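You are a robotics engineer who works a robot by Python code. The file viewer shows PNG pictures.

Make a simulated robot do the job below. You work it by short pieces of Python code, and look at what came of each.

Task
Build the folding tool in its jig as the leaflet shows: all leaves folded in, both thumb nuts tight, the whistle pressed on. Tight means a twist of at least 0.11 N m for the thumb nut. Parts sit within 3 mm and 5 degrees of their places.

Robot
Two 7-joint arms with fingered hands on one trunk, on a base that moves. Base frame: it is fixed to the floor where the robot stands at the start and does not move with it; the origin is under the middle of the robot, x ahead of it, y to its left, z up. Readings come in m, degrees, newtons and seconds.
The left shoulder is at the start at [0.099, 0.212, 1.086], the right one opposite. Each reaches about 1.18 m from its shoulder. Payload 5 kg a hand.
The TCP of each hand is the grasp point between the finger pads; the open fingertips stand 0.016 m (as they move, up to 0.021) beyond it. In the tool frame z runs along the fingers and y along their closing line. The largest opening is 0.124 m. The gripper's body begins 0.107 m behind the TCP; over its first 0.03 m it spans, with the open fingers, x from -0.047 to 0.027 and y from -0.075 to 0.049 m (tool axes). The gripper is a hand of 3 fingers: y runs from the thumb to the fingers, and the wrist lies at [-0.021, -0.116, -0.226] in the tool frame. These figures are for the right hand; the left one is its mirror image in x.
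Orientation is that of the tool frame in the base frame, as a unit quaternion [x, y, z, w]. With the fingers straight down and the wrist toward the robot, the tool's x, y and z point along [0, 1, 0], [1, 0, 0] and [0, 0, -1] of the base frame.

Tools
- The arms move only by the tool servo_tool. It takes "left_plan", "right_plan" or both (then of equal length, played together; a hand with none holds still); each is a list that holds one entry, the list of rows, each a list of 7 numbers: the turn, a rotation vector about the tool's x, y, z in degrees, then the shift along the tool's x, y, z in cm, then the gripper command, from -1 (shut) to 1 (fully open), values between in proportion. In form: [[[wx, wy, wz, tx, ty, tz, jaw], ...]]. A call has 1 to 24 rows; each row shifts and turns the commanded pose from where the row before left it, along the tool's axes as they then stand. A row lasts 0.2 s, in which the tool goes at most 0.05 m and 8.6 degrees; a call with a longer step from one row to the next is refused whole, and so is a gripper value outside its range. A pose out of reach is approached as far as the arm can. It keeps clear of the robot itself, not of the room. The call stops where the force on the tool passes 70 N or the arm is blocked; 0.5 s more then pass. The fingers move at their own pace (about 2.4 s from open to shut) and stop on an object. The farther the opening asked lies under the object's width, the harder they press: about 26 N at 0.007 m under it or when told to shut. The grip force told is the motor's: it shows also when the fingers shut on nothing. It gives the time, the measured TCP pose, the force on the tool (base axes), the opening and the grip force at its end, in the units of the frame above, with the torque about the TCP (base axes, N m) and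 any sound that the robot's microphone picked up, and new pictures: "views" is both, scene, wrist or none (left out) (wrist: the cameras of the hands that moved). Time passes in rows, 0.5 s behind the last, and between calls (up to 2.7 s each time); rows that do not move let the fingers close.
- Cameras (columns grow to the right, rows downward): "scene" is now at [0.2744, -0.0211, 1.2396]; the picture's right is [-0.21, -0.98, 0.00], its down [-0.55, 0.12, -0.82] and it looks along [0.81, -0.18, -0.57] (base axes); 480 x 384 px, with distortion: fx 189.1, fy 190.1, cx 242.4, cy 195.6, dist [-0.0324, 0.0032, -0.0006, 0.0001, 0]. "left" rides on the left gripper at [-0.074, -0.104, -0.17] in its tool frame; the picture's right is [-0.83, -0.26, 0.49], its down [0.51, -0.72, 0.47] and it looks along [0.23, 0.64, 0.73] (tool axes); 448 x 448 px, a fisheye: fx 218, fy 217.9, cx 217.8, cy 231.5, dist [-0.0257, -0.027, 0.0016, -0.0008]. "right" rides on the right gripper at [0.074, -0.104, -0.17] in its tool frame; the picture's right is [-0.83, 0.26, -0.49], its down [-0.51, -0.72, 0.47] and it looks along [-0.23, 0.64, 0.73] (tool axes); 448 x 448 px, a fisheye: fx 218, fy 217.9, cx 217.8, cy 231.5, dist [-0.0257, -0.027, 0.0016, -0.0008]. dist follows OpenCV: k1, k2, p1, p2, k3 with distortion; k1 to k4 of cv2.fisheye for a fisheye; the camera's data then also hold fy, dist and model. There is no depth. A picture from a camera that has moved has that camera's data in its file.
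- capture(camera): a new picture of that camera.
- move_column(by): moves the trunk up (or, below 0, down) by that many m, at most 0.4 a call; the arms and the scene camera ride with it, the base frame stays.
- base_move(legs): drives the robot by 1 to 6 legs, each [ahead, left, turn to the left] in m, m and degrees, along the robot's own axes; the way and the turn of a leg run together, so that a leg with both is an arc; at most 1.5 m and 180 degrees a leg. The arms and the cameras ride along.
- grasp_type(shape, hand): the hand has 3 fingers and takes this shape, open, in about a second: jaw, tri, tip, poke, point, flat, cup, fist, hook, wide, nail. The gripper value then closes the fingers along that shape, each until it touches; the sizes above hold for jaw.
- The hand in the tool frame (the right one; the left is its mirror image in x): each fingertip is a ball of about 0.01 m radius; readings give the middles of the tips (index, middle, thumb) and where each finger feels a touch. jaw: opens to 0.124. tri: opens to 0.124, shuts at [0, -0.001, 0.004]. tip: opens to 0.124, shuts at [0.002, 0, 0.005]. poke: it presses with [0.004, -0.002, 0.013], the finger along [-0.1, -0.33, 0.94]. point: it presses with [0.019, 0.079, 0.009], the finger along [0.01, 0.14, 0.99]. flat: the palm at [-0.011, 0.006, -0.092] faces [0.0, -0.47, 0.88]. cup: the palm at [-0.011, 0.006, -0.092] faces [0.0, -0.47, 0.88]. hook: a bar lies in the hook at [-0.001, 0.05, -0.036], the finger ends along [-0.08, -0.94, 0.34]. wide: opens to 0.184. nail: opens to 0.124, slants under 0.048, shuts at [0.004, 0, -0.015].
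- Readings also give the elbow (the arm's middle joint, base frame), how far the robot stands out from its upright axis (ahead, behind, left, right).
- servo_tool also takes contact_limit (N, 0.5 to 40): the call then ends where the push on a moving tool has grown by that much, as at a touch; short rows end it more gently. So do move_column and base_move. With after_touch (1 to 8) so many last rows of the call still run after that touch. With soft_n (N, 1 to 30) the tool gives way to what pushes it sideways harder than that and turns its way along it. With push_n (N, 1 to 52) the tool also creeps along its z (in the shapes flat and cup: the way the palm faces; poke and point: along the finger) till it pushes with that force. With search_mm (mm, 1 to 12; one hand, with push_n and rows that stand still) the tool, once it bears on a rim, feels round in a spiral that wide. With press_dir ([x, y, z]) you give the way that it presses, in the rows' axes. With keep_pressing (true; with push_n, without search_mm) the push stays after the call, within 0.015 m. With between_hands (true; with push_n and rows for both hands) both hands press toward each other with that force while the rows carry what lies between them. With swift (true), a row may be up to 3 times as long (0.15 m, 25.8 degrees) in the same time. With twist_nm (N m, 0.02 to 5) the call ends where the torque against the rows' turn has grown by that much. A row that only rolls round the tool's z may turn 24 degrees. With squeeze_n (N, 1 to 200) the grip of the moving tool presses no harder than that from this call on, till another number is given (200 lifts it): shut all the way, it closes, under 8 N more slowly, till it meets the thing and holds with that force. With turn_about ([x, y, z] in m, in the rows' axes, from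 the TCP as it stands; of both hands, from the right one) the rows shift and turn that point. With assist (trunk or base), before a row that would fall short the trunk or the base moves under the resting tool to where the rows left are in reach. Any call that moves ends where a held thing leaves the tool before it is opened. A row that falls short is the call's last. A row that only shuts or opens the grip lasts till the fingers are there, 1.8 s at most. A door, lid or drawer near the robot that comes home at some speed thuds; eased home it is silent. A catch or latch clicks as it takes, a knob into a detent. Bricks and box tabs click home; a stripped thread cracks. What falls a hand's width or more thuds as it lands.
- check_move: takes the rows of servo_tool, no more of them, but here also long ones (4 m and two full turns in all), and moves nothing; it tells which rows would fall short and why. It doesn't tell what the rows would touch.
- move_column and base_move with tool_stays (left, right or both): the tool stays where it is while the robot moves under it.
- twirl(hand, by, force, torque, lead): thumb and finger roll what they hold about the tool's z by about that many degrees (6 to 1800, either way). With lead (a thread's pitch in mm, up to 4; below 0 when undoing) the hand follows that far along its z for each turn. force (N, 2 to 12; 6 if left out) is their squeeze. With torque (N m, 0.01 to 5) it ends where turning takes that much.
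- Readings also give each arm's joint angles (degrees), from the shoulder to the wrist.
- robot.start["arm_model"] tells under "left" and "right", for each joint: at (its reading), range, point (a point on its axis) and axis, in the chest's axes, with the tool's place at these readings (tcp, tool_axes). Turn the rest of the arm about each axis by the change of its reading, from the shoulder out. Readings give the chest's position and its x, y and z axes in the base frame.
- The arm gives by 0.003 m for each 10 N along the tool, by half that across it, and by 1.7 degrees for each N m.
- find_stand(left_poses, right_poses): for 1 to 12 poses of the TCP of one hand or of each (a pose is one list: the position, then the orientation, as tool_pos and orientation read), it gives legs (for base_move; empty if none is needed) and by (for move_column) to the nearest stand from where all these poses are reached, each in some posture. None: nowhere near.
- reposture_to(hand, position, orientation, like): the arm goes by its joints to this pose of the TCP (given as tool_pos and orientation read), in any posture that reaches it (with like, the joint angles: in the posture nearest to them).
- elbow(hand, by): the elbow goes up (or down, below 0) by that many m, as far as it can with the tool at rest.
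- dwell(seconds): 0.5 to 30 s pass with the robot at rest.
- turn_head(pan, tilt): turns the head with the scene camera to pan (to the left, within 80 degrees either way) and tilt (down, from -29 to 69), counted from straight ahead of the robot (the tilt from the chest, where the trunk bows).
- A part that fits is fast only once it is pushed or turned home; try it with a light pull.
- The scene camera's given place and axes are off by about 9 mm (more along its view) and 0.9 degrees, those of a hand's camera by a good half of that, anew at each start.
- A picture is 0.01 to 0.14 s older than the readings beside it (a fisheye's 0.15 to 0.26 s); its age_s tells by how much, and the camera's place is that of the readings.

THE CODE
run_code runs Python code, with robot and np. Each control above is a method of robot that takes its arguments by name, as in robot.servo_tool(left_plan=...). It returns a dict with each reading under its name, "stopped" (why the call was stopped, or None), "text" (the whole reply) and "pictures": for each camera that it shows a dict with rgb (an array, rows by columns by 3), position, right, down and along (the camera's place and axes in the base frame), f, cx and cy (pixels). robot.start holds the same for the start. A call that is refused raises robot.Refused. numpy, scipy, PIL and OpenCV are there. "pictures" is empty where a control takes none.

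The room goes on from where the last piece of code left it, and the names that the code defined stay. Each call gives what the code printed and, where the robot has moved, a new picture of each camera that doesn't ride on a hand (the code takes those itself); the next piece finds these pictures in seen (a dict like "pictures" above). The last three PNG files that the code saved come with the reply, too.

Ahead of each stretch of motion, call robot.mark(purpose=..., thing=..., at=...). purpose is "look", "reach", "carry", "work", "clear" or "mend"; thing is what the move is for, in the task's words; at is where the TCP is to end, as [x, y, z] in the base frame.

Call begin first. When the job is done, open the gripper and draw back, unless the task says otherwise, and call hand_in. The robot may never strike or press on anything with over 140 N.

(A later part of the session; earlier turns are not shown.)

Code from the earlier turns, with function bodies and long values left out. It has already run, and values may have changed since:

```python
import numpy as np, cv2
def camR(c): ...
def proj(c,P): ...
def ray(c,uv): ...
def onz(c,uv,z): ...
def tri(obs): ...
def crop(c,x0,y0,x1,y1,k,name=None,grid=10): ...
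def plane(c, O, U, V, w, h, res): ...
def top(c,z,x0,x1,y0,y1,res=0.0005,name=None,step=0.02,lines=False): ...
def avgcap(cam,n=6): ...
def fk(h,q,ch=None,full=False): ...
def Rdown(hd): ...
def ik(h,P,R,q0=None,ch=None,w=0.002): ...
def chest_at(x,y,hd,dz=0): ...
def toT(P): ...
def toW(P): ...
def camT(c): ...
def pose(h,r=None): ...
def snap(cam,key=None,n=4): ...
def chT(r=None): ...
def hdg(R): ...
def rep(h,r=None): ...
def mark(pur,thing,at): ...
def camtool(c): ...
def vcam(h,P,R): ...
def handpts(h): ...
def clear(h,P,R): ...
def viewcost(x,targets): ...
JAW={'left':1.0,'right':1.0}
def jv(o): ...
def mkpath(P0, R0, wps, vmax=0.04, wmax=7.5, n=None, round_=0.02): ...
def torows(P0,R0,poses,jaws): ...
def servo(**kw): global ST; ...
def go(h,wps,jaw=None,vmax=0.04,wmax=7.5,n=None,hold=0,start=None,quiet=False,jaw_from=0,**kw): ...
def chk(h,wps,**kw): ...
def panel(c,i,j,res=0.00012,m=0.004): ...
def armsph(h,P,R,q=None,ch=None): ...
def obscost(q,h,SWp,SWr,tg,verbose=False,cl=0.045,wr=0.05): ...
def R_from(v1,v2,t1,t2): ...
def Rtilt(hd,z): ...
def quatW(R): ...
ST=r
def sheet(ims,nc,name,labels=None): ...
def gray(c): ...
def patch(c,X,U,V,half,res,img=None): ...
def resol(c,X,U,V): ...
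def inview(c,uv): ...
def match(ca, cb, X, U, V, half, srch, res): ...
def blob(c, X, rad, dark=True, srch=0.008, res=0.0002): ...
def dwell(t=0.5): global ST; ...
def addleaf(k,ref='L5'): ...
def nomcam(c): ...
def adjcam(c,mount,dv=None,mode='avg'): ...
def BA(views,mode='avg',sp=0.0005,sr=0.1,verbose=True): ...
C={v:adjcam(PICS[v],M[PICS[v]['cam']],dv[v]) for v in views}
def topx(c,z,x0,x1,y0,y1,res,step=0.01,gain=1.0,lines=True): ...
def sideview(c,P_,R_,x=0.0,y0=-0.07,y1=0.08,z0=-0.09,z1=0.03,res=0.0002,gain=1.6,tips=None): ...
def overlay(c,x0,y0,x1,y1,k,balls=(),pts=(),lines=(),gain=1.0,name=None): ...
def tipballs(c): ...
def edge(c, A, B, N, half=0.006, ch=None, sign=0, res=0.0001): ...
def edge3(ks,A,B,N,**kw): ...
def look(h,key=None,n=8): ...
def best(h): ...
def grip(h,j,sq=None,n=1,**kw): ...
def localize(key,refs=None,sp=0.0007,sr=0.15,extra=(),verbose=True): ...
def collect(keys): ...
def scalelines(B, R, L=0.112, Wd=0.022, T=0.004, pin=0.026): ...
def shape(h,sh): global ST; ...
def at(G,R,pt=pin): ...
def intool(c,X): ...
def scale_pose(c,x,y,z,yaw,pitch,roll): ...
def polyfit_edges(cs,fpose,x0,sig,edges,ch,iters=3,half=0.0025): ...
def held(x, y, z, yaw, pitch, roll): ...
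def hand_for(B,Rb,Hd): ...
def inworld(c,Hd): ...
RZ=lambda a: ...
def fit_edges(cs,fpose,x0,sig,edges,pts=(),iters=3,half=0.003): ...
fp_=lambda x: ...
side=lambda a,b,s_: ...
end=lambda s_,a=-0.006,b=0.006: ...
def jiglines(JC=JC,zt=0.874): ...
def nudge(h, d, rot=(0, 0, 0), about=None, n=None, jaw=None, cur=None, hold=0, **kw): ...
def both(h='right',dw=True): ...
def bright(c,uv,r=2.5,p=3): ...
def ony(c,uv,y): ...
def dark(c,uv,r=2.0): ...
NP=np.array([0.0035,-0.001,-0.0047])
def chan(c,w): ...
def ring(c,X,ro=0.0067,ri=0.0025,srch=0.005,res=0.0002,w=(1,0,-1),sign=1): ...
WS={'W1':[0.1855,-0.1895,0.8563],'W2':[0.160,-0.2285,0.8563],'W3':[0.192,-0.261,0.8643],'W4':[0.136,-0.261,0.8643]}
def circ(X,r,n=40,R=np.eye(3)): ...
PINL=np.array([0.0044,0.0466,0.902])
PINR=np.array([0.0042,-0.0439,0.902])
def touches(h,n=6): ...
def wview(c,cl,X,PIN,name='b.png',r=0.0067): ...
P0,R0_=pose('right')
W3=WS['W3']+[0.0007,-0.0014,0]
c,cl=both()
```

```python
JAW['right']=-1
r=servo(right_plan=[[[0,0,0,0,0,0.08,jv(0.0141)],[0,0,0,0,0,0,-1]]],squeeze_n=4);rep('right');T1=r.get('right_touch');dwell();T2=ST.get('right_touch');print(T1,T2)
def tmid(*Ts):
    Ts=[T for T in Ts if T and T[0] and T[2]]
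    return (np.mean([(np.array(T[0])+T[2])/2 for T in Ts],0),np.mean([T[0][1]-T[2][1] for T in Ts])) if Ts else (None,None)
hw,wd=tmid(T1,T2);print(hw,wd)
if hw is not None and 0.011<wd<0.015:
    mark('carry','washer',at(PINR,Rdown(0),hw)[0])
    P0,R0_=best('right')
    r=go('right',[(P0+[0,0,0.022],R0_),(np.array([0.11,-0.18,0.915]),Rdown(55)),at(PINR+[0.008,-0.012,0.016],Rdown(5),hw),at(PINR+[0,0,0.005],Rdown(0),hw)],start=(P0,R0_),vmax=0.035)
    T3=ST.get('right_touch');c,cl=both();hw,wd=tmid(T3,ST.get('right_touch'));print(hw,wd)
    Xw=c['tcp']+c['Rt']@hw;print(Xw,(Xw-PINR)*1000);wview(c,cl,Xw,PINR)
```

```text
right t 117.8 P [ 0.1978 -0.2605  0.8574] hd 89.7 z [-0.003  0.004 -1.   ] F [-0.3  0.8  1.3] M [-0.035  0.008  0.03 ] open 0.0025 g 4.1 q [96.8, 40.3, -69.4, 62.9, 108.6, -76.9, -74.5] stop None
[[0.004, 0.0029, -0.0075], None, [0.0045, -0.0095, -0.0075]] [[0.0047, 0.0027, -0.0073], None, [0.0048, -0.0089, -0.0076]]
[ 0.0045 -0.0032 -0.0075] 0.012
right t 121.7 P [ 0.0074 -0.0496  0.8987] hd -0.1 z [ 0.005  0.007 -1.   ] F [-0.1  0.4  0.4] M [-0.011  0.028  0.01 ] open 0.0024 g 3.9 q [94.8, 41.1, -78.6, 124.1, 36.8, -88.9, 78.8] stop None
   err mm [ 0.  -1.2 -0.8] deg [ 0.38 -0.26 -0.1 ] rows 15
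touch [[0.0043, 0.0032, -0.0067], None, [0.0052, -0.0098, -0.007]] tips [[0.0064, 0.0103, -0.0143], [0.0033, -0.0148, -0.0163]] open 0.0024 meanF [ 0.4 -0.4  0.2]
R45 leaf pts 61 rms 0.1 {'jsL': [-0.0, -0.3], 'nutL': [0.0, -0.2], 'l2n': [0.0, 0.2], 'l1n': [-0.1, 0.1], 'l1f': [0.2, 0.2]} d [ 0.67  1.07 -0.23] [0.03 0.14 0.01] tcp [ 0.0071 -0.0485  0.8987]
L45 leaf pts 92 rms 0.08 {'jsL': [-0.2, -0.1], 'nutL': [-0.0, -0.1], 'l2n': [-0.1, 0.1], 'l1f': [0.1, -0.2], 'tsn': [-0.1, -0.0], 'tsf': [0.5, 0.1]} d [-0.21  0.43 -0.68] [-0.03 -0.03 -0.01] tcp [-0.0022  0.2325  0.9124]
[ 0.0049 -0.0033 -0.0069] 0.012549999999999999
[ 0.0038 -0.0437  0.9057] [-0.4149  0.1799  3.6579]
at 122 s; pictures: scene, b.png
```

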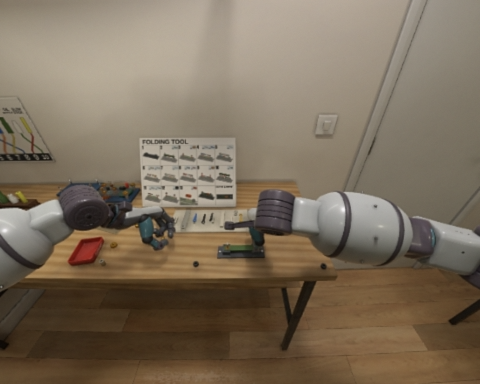

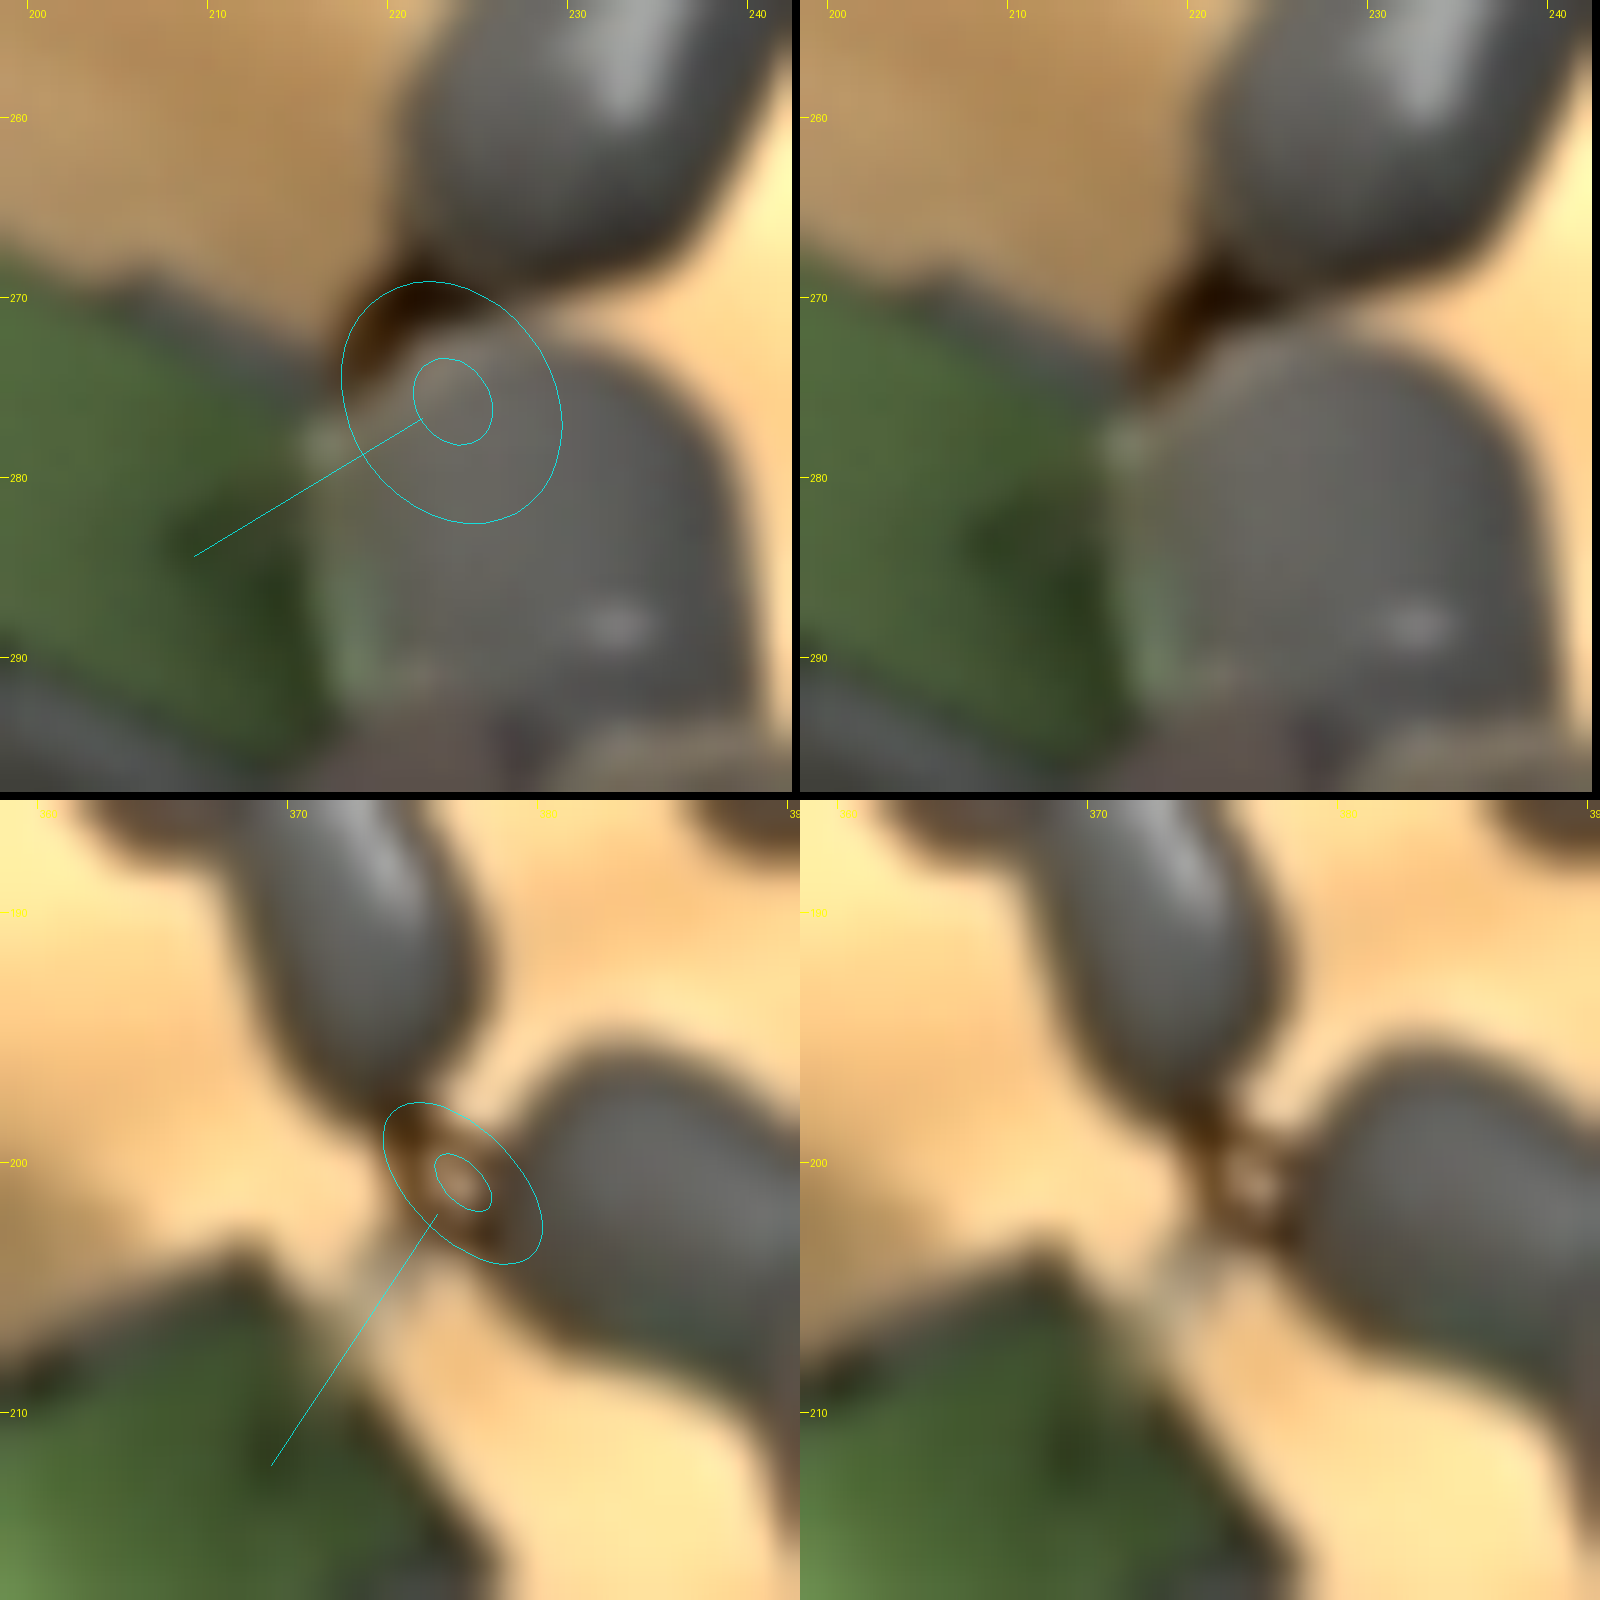

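```python
r=nudge('right',[0.0004,-0.0003,-0.0105],n=10,contact_limit=2.2)
c,cl=both()
Xw=c['tcp']+c['Rt']@hw;print(Xw,(Xw-PINR)*1000);wview(c,cl,Xw,PINR)
```

```text
right t 124.7 P [ 0.0072 -0.0492  0.889 ] hd 0.1 z [ 0.003  0.005 -1.   ] F [ 0.9 -0.5 -0.4] M [0.011 0.026 0.   ] open 0.0029 g 3.5 q [94.0, 41.1, -78.9, 123.8, 35.9, -88.3, 78.7] stop stopped in row 10 (right hand): the force on the tool changed by as much as was asked; the commanded pose now lies on the row's line, as far along as the tool got
touch [[0.0039, 0.0033, -0.0069], None, [0.0046, -0.0088, -0.0069]] tips [[0.0064, 0.0103, -0.0143], [0.0027, -0.0135, -0.016]] open 0.0029 meanF [-0.  -0.4 -0. ]
R46 leaf pts 60 rms 0.11 {'jsL': [-0.0, -0.4], 'nutL': [0.1, -0.1], 'l2n': [0.2, 0.3], 'l1n': [-0.1, 0.1]} d [0.43 0.02 0.68] [0.02 0.07 0.01] tcp [ 0.007  -0.0484  0.8891]
L46 leaf pts 92 rms 0.08 {'jsL': [-0.2, -0.1], 'nutL': [-0.0, -0.2], 'l2n': [0.0, 0.2], 'l1f': [0.1, -0.0], 'tsn': [-0.1, 0.0], 'tsf': [0.5, 0.1]} d [-0.19  0.33 -0.57] [-0.02 -0.02 -0.  ] tcp [-0.0022  0.2324  0.9125]
[ 0.0037 -0.0436  0.8961] [-0.5029  0.2958 -5.907 ]
at 125 s; pictures: scene, b.png
```

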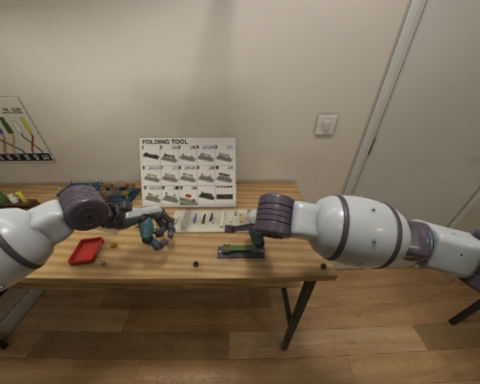

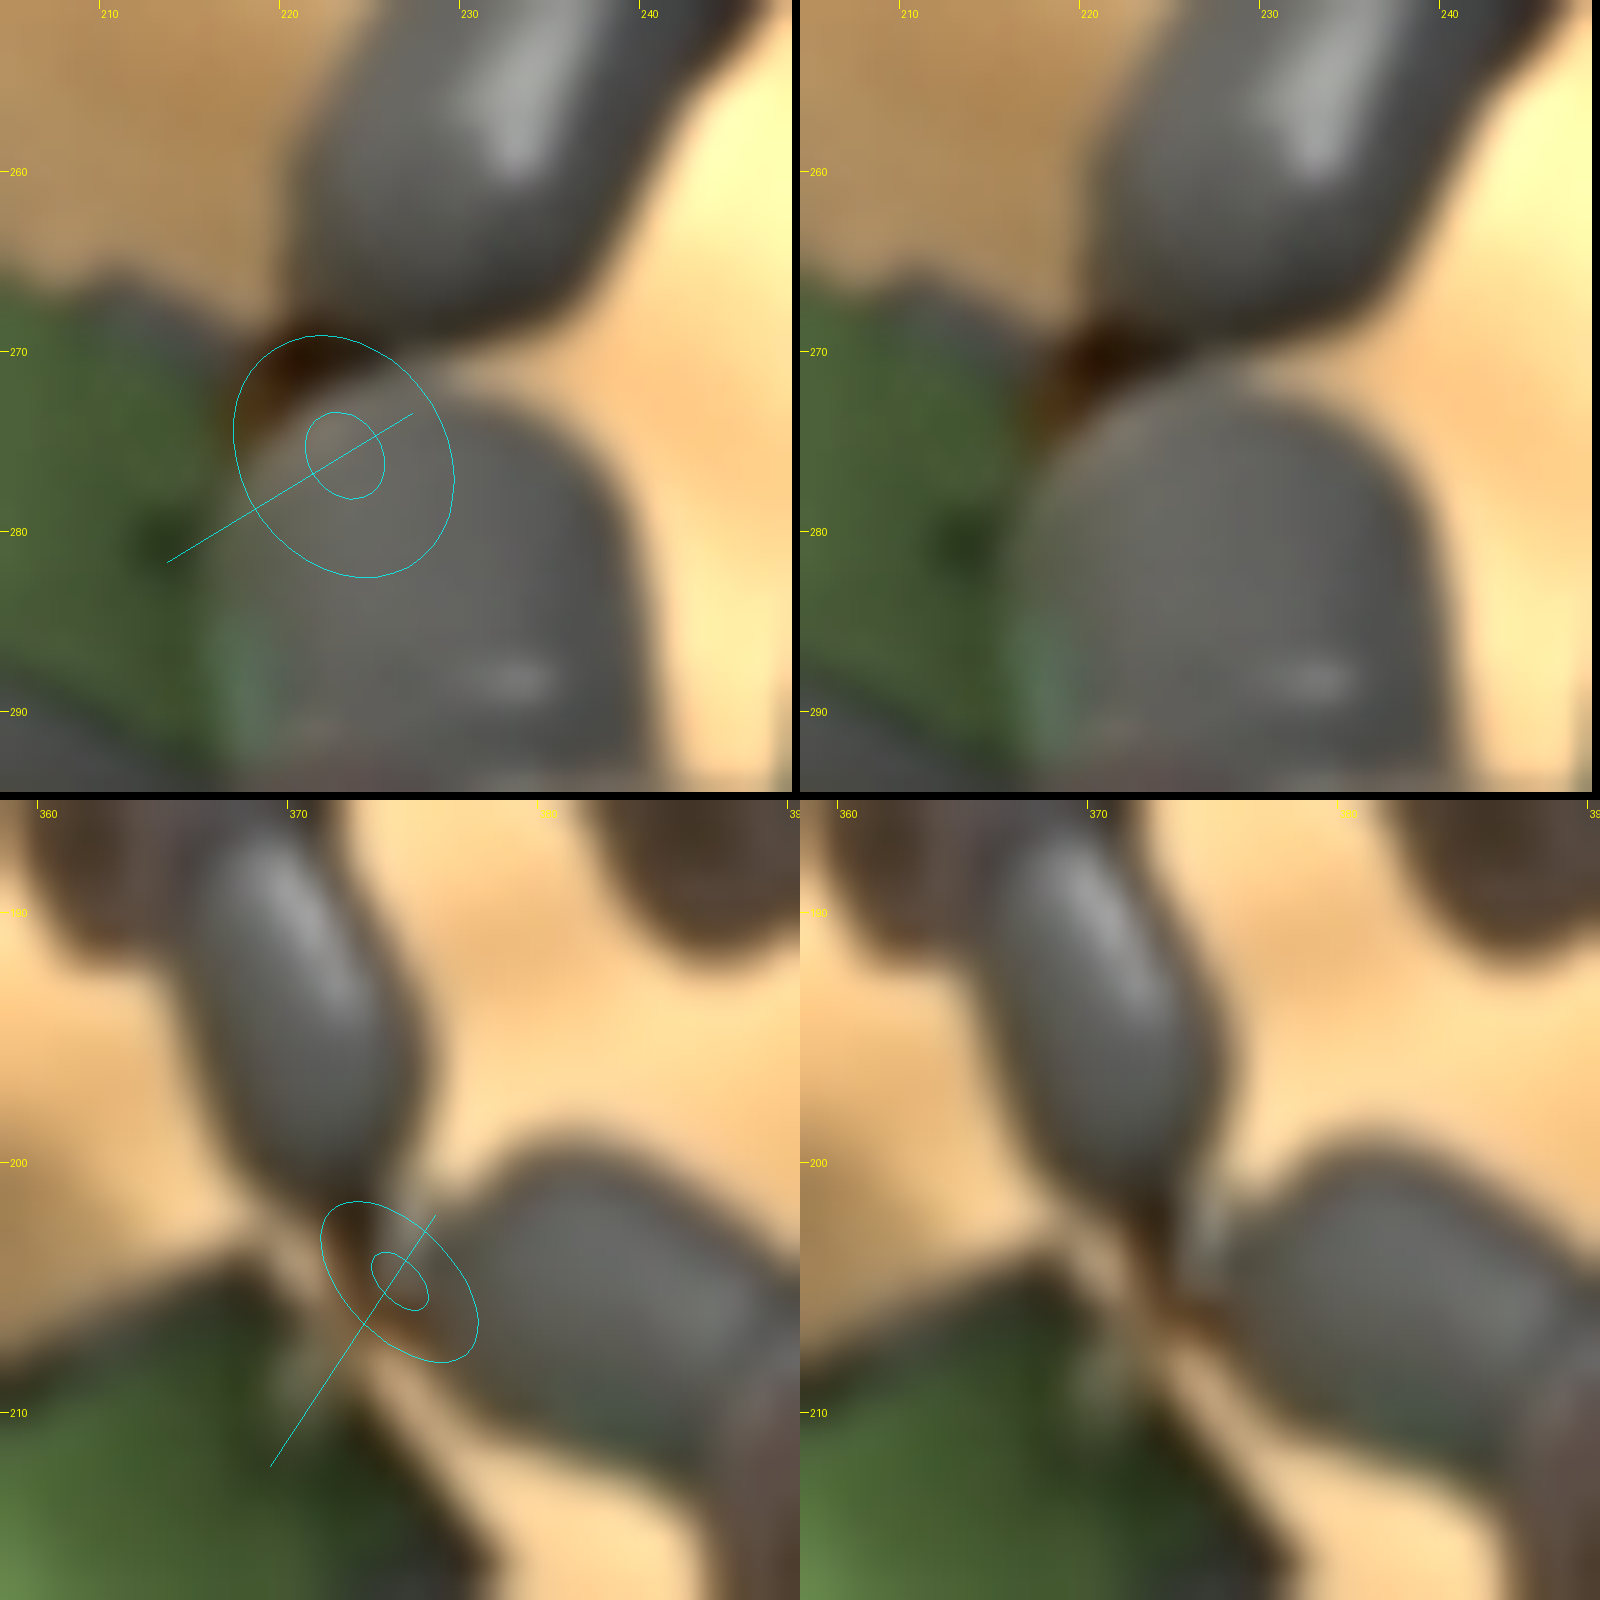

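```python
mark('clear','washer',[0.02,-0.04,0.915])
r=grip('right',jv(0.013))
mark('reach','blue leaf',[0.17,0.187,0.857])
P0,R0_=pose('right')
r=go('right',[(P0+[0,0,0.02],R0_),(np.array([0.06,0.02,0.92]),Rdown(40)),(np.array([0.135,0.11,0.905]),Rdown(75))],vmax=0.035)
c,cl=both()
crop(c,0,0,448,448,2,'a.png',grid=50)
sheet([topx(cc,0.877,-0.02,0.03,-0.075,0.075,0.00012,gain=1.8,step=0.005,lines=False) for cc in(c,cl)],1,'b.png')
ks=['L4','L5','R11','R13']
sheet([topx(C[k],0.865,0.125,0.215,0.10,0.285,0.0002,gain=1.4,step=0.01,lines=False) for k in ks],2,'c.png',ks)
```

```text
right t 126.2 P [ 0.0073 -0.049   0.8891] hd 0.1 z [ 0.003  0.005 -1.   ] F [ 0.9 -0.2  0.6] M [ 0.024 -0.034  0.   ] open 0.0131 g 0.0 q [94.0, 41.1, -78.9, 123.8, 35.9, -88.3, 78.7] stop None
   tips [[0.0053, 0.0174, -0.0139], [-0.0117, -0.0039, -0.0575], [0.0028, -0.018, -0.0167]] []
right t 129.3 P [0.1328 0.1117 0.9044] hd 74.9 z [-0.004 -0.006 -1.   ] F [-0.7  0.7 -0.1] M [ 0.002 -0.032 -0.01 ] open 0.0136 g 0.2 q [102.1, 22.8, -78.5, 83.6, 86.3, -58.4, -19.0] stop None
   err mm [-2.2  1.7 -0.6] deg [-0.36  0.21 -0.12] rows 13
touch None tips [[0.0053, 0.0174, -0.0139], [0.0028, -0.018, -0.0167]] open 0.0136 meanF [ 0.  -0.1 -0.3]
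R47 leaf pts 36 rms 0.15 {'jsL': [-0.0, -0.4], 'nutL': [-0.4, 0.1], 'l2n': [0.1, 0.1], 'l2f': [-0.0, -0.1], 'l1n': [0.1, 0.4]} d [ 0.6  -0.04 -0.24] [-0.02  0.04 -0.03] tcp [0.134  0.1107 0.9035]
L47 leaf pts 84 rms 0.09 {'jsL': [-0.2, -0.2], 'nutL': [-0.0, -0.2], 'l2n': [0.0, 0.2], 'l1f': [0.1, -0.0], 'tsn': [-0.1, 0.1], 'tsf': [0.5, 0.1]} d [-0.11  0.22 -0.63] [-0.02 -0.01 -0.  ] tcp [-0.0021  0.2324  0.9125]
at 130 s; pictures: scene, a.png, b.png, c.png
```

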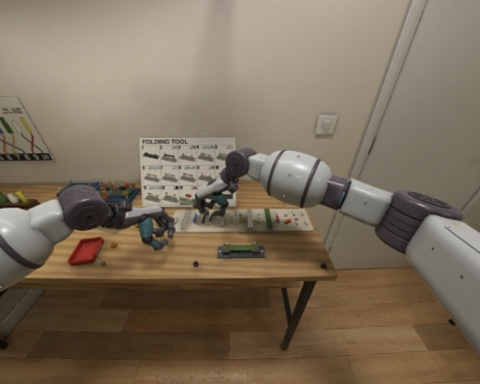

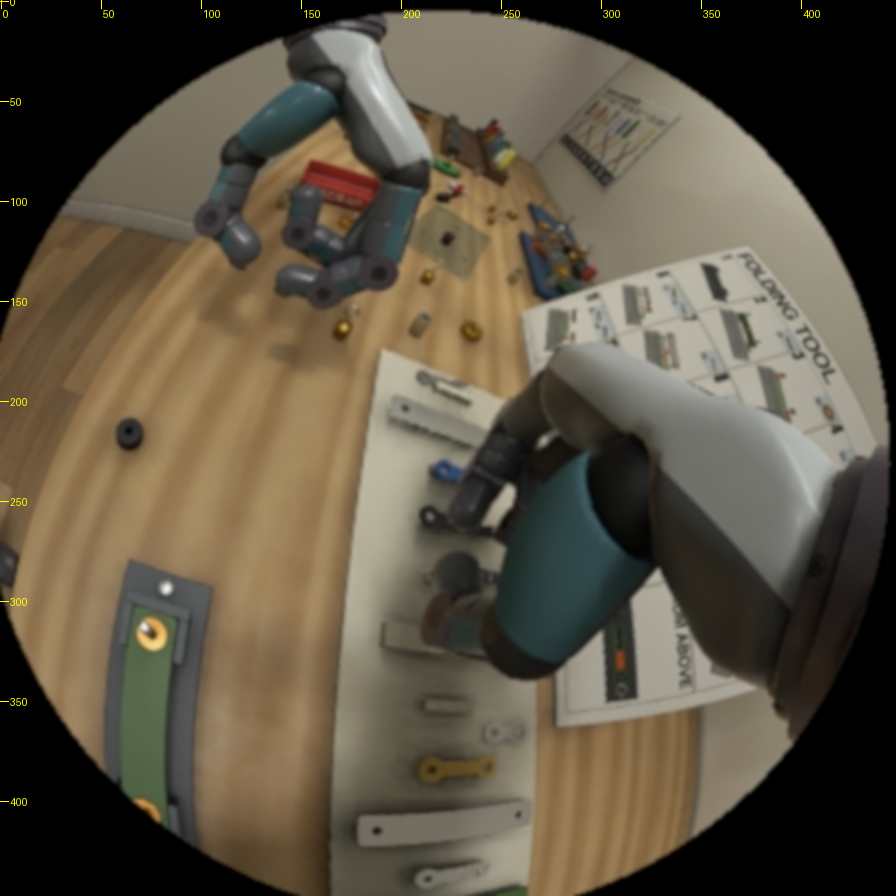

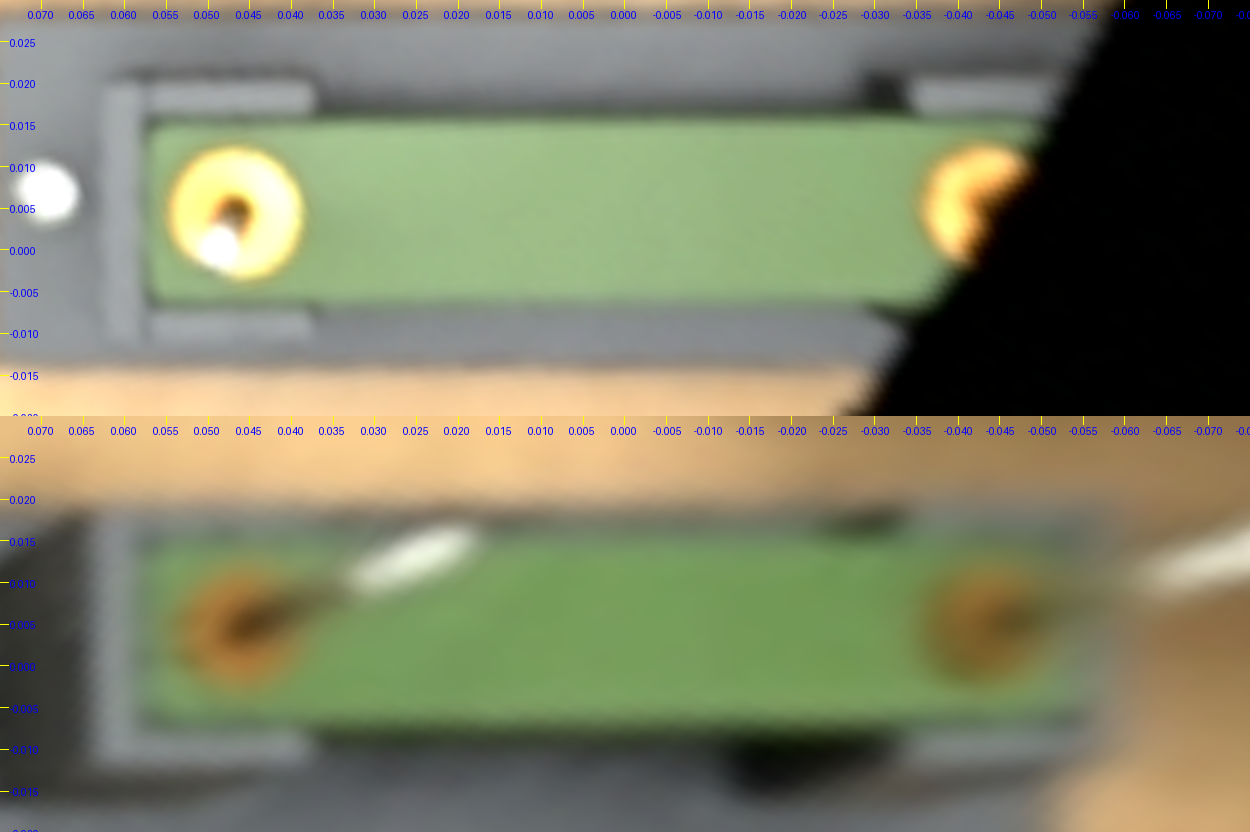

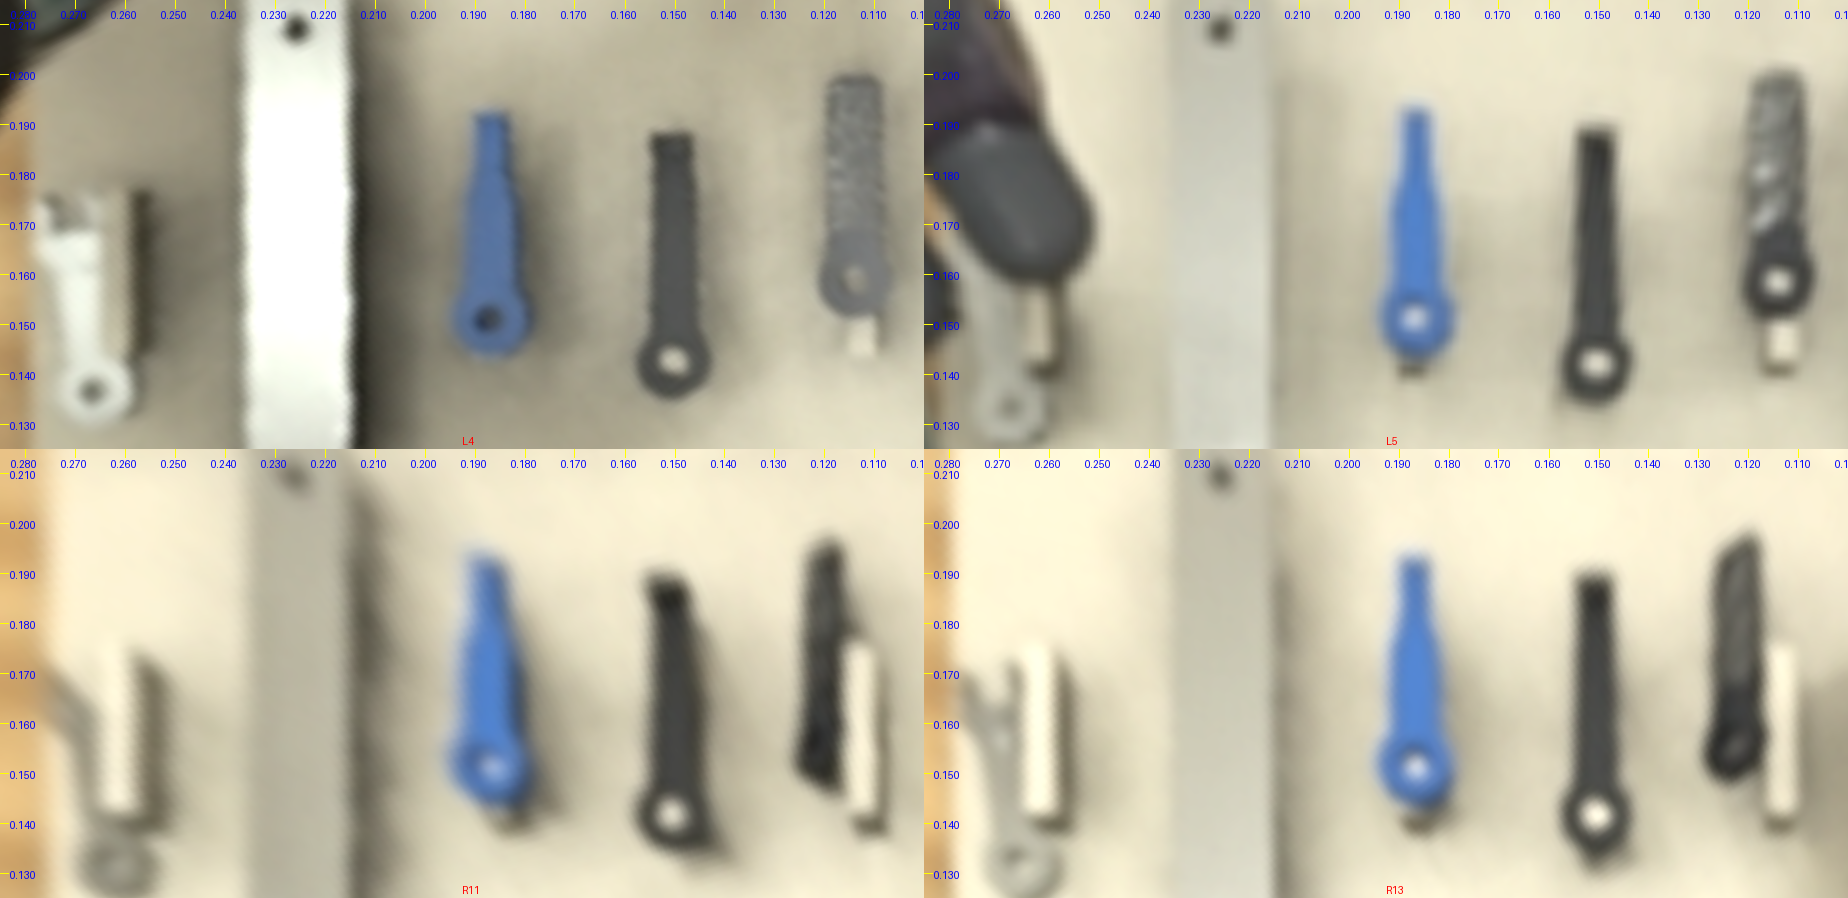

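```python
NP=np.array([0.0042,-0.0012,-0.0047])
GB=np.array([0.167,0.1865,0.8617])
r=go('right',[at(GB+[-0.003,-0.005,0.022],Rdown(88),NP),at(GB+[0,0,0.010],Rdown(90),NP)],start=(c['tcp'],c['Rt']),vmax=0.03)
c,cl=both();print('nail mid',c['tcp']+c['Rt']@NP)
sheet([overlay(c,180,235,260,305,11,gain=2),topx(c,0.865,0.135,0.2,0.15,0.225,0.0001,gain=1.8,step=0.005)],2,'b.png')
```

```text
right t 131.4 P [0.1728 0.1872 0.8653] hd 89.9 z [-0.004 -0.001 -1.   ] F [ 0.  -0.3 -0.5] M [0.009 0.004 0.03 ] open 0.0136 g 0.0 q [100.5, 8.5, -76.3, 61.2, 95.2, -63.5, -45.4] stop None
   err mm [ 1.6 -0.5 -1.7] deg [-0.04  0.23 -0.06] rows 6
touch None tips [[0.0053, 0.0174, -0.0139], [0.0028, -0.018, -0.0167]] open 0.0136 meanF [ 0.2  0.1 -0.3]
R48 leaf pts 24 rms 0.14 {'jsL': [0.0, -0.2], 'nutL': [-0.5, 0.1], 'l1n': [-0.1, 0.2]} d [-0.99 -0.16  0.68] [-0.    0.02  0.  ] tcp [0.1716 0.1873 0.8665]
L48 leaf pts 68 rms 0.08 {'jsL': [-0.2, -0.1], 'nutL': [0.0, -0.1], 'l2n': [0.1, 0.1], 'tsn': [-0.1, 0.1], 'tsf': [0.4, 0.1]} d [-0.24  0.33 -0.47] [-0.02 -0.01  0.01] tcp [-0.0022  0.2324  0.9126]
nail mid [0.1674 0.1861 0.8712]
at 132 s; pictures: scene, b.png
```

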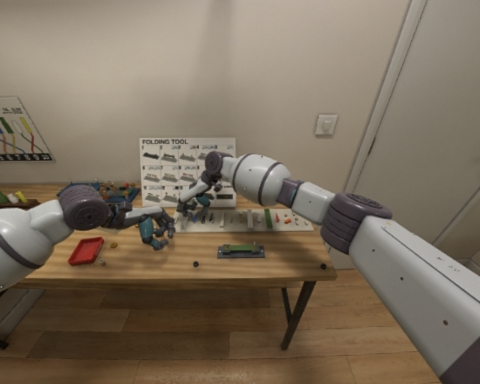

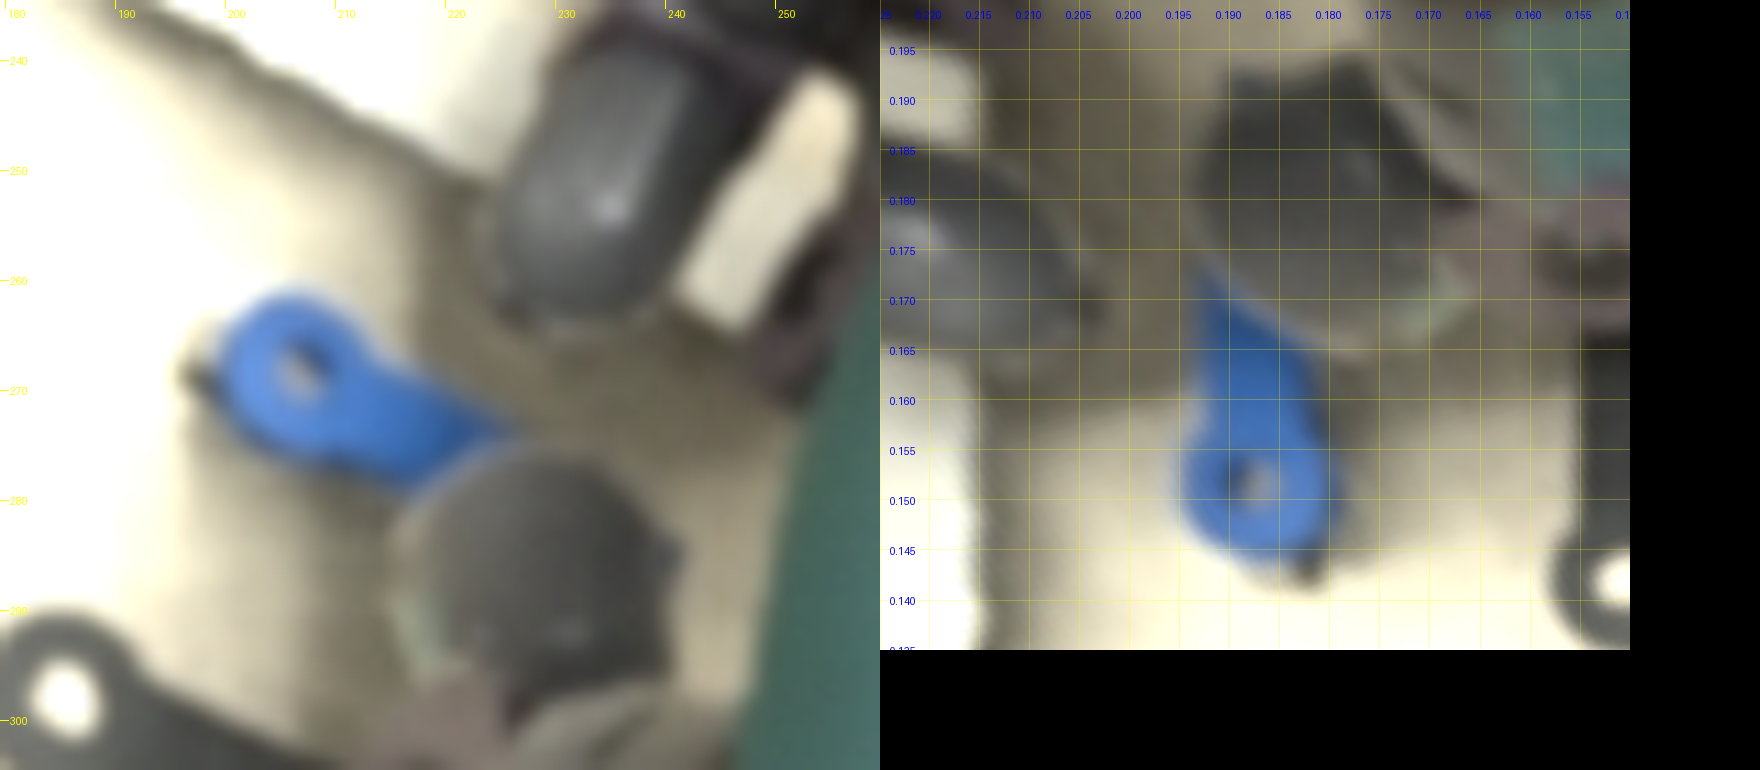

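```python
r=nudge('right',[-0.0004,0.0008,-0.0096],n=5,hold=1,contact_limit=3)
c,cl=both();print('nail mid',c['tcp']+c['Rt']@NP)
im0=overlay(c,185,240,255,300,12,gain=2)
if abs(c['tcp'][2]-0.8572)<0.0009:
    r=grip('right',-1,5);c,cl=both()
sheet([im0,overlay(c,185,240,255,300,12,gain=2)],2,'b.png')
```

```text
right t 133.2 P [0.1707 0.1891 0.8575] hd 89.8 z [-0.002 -0.002 -1.   ] F [ 0.6 -0.6  0.1] M [-0.004  0.009  0.04 ] open 0.0136 g 0.1 q [99.9, 8.3, -76.4, 60.9, 94.8, -63.0, -45.6] stop None
touch None tips [[0.0053, 0.0174, -0.0139], [0.0028, -0.018, -0.0167]] open 0.0136 meanF [-0.3 -0.1  0.1]
R49 leaf pts 22 rms 0.18 {'nutL': [-0.3, -0.1], 'l1n': [0.1, 0.3]} d [-0.03 -0.01 -0.3 ] [0.09 0.14 0.09] tcp [0.1709 0.1889 0.8575]
L49 leaf pts 68 rms 0.09 {'jsL': [-0.2, -0.1], 'nutL': [-0.0, -0.1], 'l2n': [0.2, 0.1], 'tsn': [-0.2, 0.1], 'tsf': [0.5, 0.1]} d [-0.08  0.4  -0.55] [-0.02 -0.02 -0.  ] tcp [-0.0021  0.2325  0.9125]
nail mid [0.1668 0.1877 0.8622]
right t 135.0 P [0.1708 0.1891 0.8577] hd 89.8 z [-0.002 -0.002 -1.   ] F [0.3 0.6 0.3] M [-0.015 -0.017 -0.01 ] open 0.0036 g 4.6 q [99.9, 8.3, -76.4, 60.9, 94.8, -63.0, -45.6] stop None
   tips [[0.0061, 0.011, -0.0145], [-0.0125, -0.0041, -0.0625], [0.0031, -0.014, -0.0175]] ['right_touch: [[-0.0001, 0.0039, -0.006], -, [-0.0012, -0.0062, -0.0069]]']
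touch [[-0.0003, 0.0045, -0.0062], None, [-0.0018, -0.0063, -0.0073]] tips [[0.0061, 0.011, -0.0145], [0.0031, -0.014, -0.0175]] open 0.0033 meanF [-0.3 -0.1  0. ]
R50 leaf pts 22 rms 0.17 {'nutL': [-0.3, -0.1], 'l1n': [0.0, 0.3]} d [-0.04 -0.12 -0.32] [0.08 0.14 0.08] tcp [0.171  0.1887 0.8575]
L50 leaf pts 68 rms 0.09 {'jsL': [-0.2, -0.1], 'nutL': [-0.0, -0.1], 'l2n': [0.1, 0.1], 'tsn': [-0.2, 0.0], 'tsf': [0.5, 0.1]} d [-0.06  0.36 -0.61] [-0.02 -0.02 -0.  ] tcp [-0.0021  0.2324  0.9125]
at 136 s; pictures: scene, b.png
```

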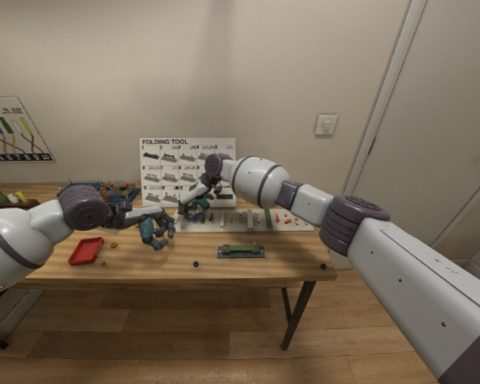

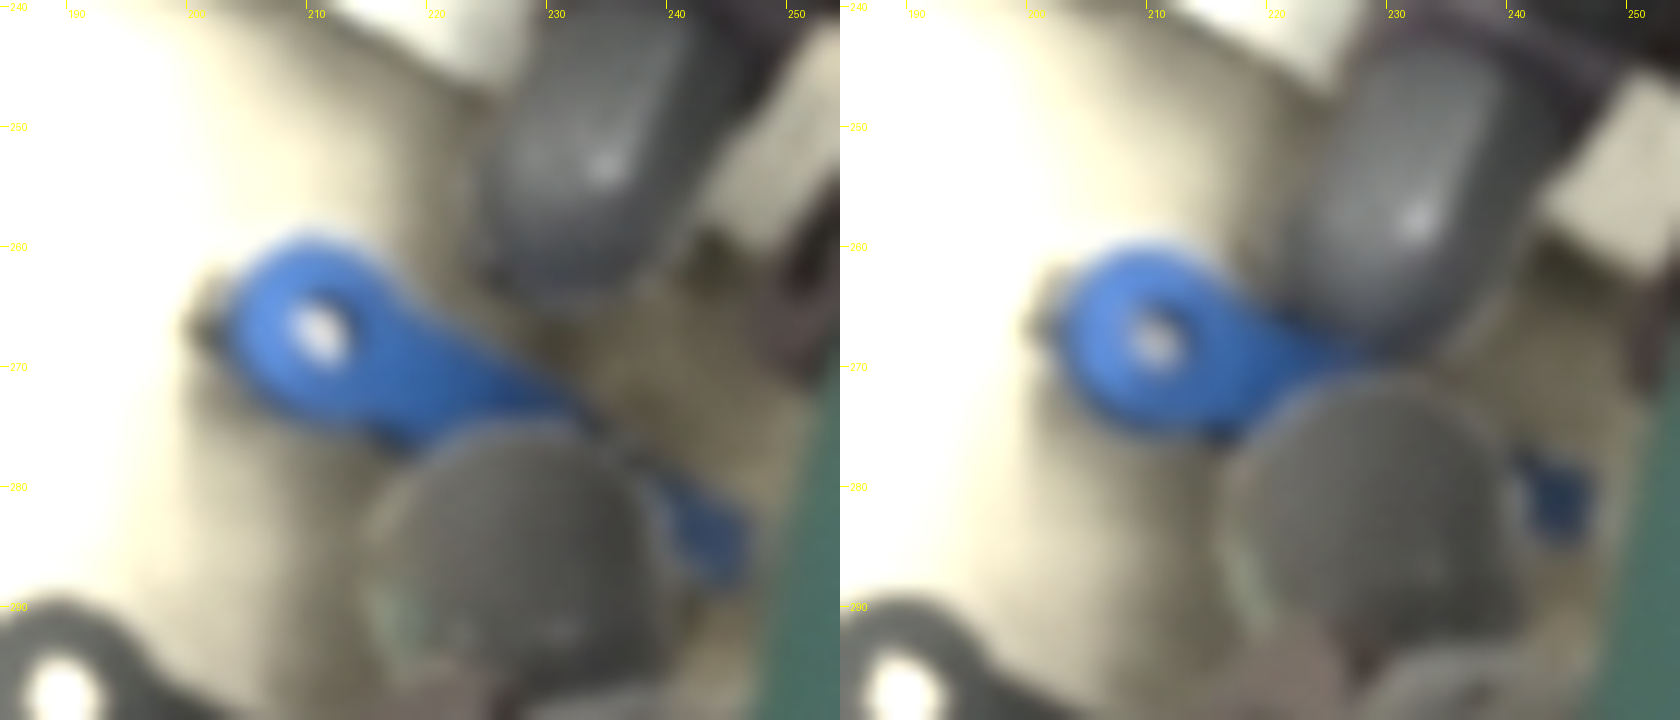

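```python
def on_tool_z(c,uv,z):
    v=c['Rt'].T@ray(c,uv);o=intool(c,c['position']);return o+v*(z-o[2])/v[2]
print('hole',on_tool_z(C['R49'],(211.5,266.5),-0.0083),on_tool_z(c,(210.8,267.3),-0.0083),'tip',on_tool_z(C['R49'],(246,285.8),-0.0083),on_tool_z(c,(246.5,281.8),-0.0083))
hb=np.array([0.0195,-0.002,-0.007])
mark('carry','blue leaf',at(PINL-[0,0,0.02],Rdown(0),hb)[0])
P0,R0_=c['tcp'],c['Rt']
r=go('right',[(P0+[0,0,0.022],R0_),(np.array([0.10,0.11,0.912]),Rdown(55)),at(PINL+[0.008,0.006,0.018],Rdown(8),hb),at(PINL+[0,0,0.008],Rdown(4),hb)],start=(P0,R0_),vmax=0.03)
c,cl=both()
sheet([overlay(c,185,240,260,300,12,gain=2),overlay(cl,325,190,385,240,15,gain=2)],2,'b.png')
```

```text
hole [ 0.0198 -0.0015 -0.0083] [ 0.0202 -0.0027 -0.0083] tip [-0.0206 -0.0024 -0.0083] [-0.0201  0.002  -0.0083]
right t 139.0 P [0.0078 0.0283 0.9023] hd 4.1 z [ 0.009  0.004 -1.   ] F [ 0.6 -0.5  0.3] M [-0.022  0.002  0.01 ] open 0.0033 g 5.3 q [98.4, 32.6, -82.2, 120.4, 37.4, -89.5, 80.1] stop None
   err mm [ 0.   1.  -0.7] deg [ 0.2  -0.54  0.09] rows 15
touch [[0.0, 0.0036, -0.0061], None, [-0.0011, -0.006, -0.0074]] tips [[0.0061, 0.011, -0.0145], [0.0031, -0.014, -0.0175]] open 0.0033 meanF [ 0.6  0.1 -0.1]
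R51 leaf pts 78 rms 0.1 {'jsL': [0.0, -0.6], 'nutL': [-0.0, 0.2], 'l1n': [-0.1, -0.1]} d [1.04 0.07 0.08] [0.06 0.11 0.05] tcp [0.0085 0.0277 0.903 ]
L51 leaf pts 92 rms 0.08 {'jsL': [-0.2, -0.1], 'nutL': [-0.1, -0.1], 'l1f': [0.1, -0.1], 'tsf': [0.5, 0.1]} d [-0.24  0.48 -0.5 ] [-0.03 -0.01 -0.01] tcp [-0.0022  0.2325  0.9126]
at 140 s; pictures: scene, b.png
```

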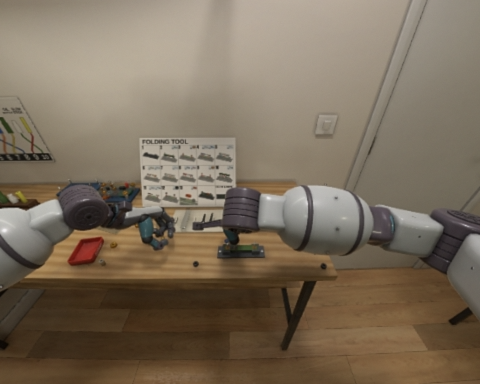

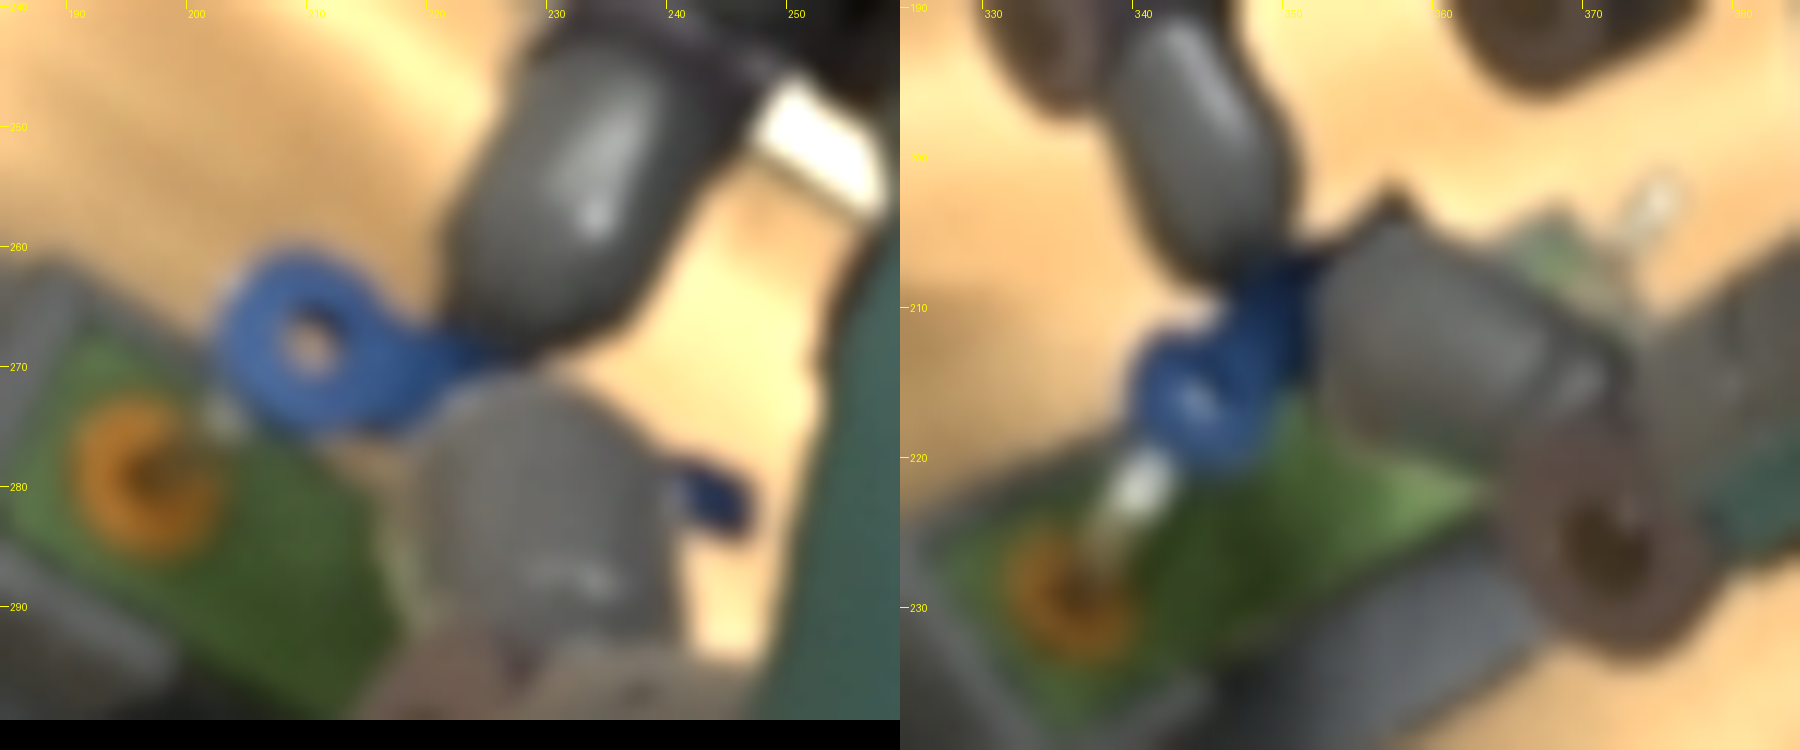

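```python
Xh,e=tri([(c,(210.1,268.2)),(cl,(344.5,216.3))]);print('hole',Xh,(Xh-PINL)*1000,intool(c,Xh),e)
Xt,e=tri([(c,(246.8,282.3)),(cl,(358.8,204.2))]);print('tip',Xt,intool(c,Xt),e)
for z in(-0.006,-0.007,-0.008,-0.009):
    t=on_tool_z(c,(246.8,282.3),z);X=c['tcp']+c['Rt']@t;print(z,t,X,proj(cl,X),np.degrees(np.arctan2(X[0]-Xh[0],Xh[1]-X[1])))
wview(c,cl,Xh,PINL,r=0.0075)
```

```text
hole [0.0035 0.0477 0.9101] [-0.8921  1.0875  8.1204] [ 0.0203 -0.0034 -0.0071] [array([-0.2,  0.2]), array([-0. , -0.2])]
tip [0.0102 0.0082 0.912 ] [-0.0196  0.0003 -0.0091] [array([-0.6,  0.5]), array([-0. , -0.5])]
-0.006 [-0.022   0.0031 -0.006 ] [0.0132 0.006  0.909 ] [357.5498 203.1411] 13.099272923579042
-0.007 [-0.0214  0.0025 -0.007 ] [0.0125 0.0066 0.91  ] [357.8922 203.1429] 12.346074307255881
-0.008 [-0.0208  0.0018 -0.008 ] [0.0118 0.0071 0.911 ] [358.237  203.1449] 11.567498064037334
-0.009 [-0.0202  0.0012 -0.009 ] [0.0111 0.0077 0.912 ] [358.5842 203.1469] 10.762542175084409
at 140 s; pictures: b.png
```

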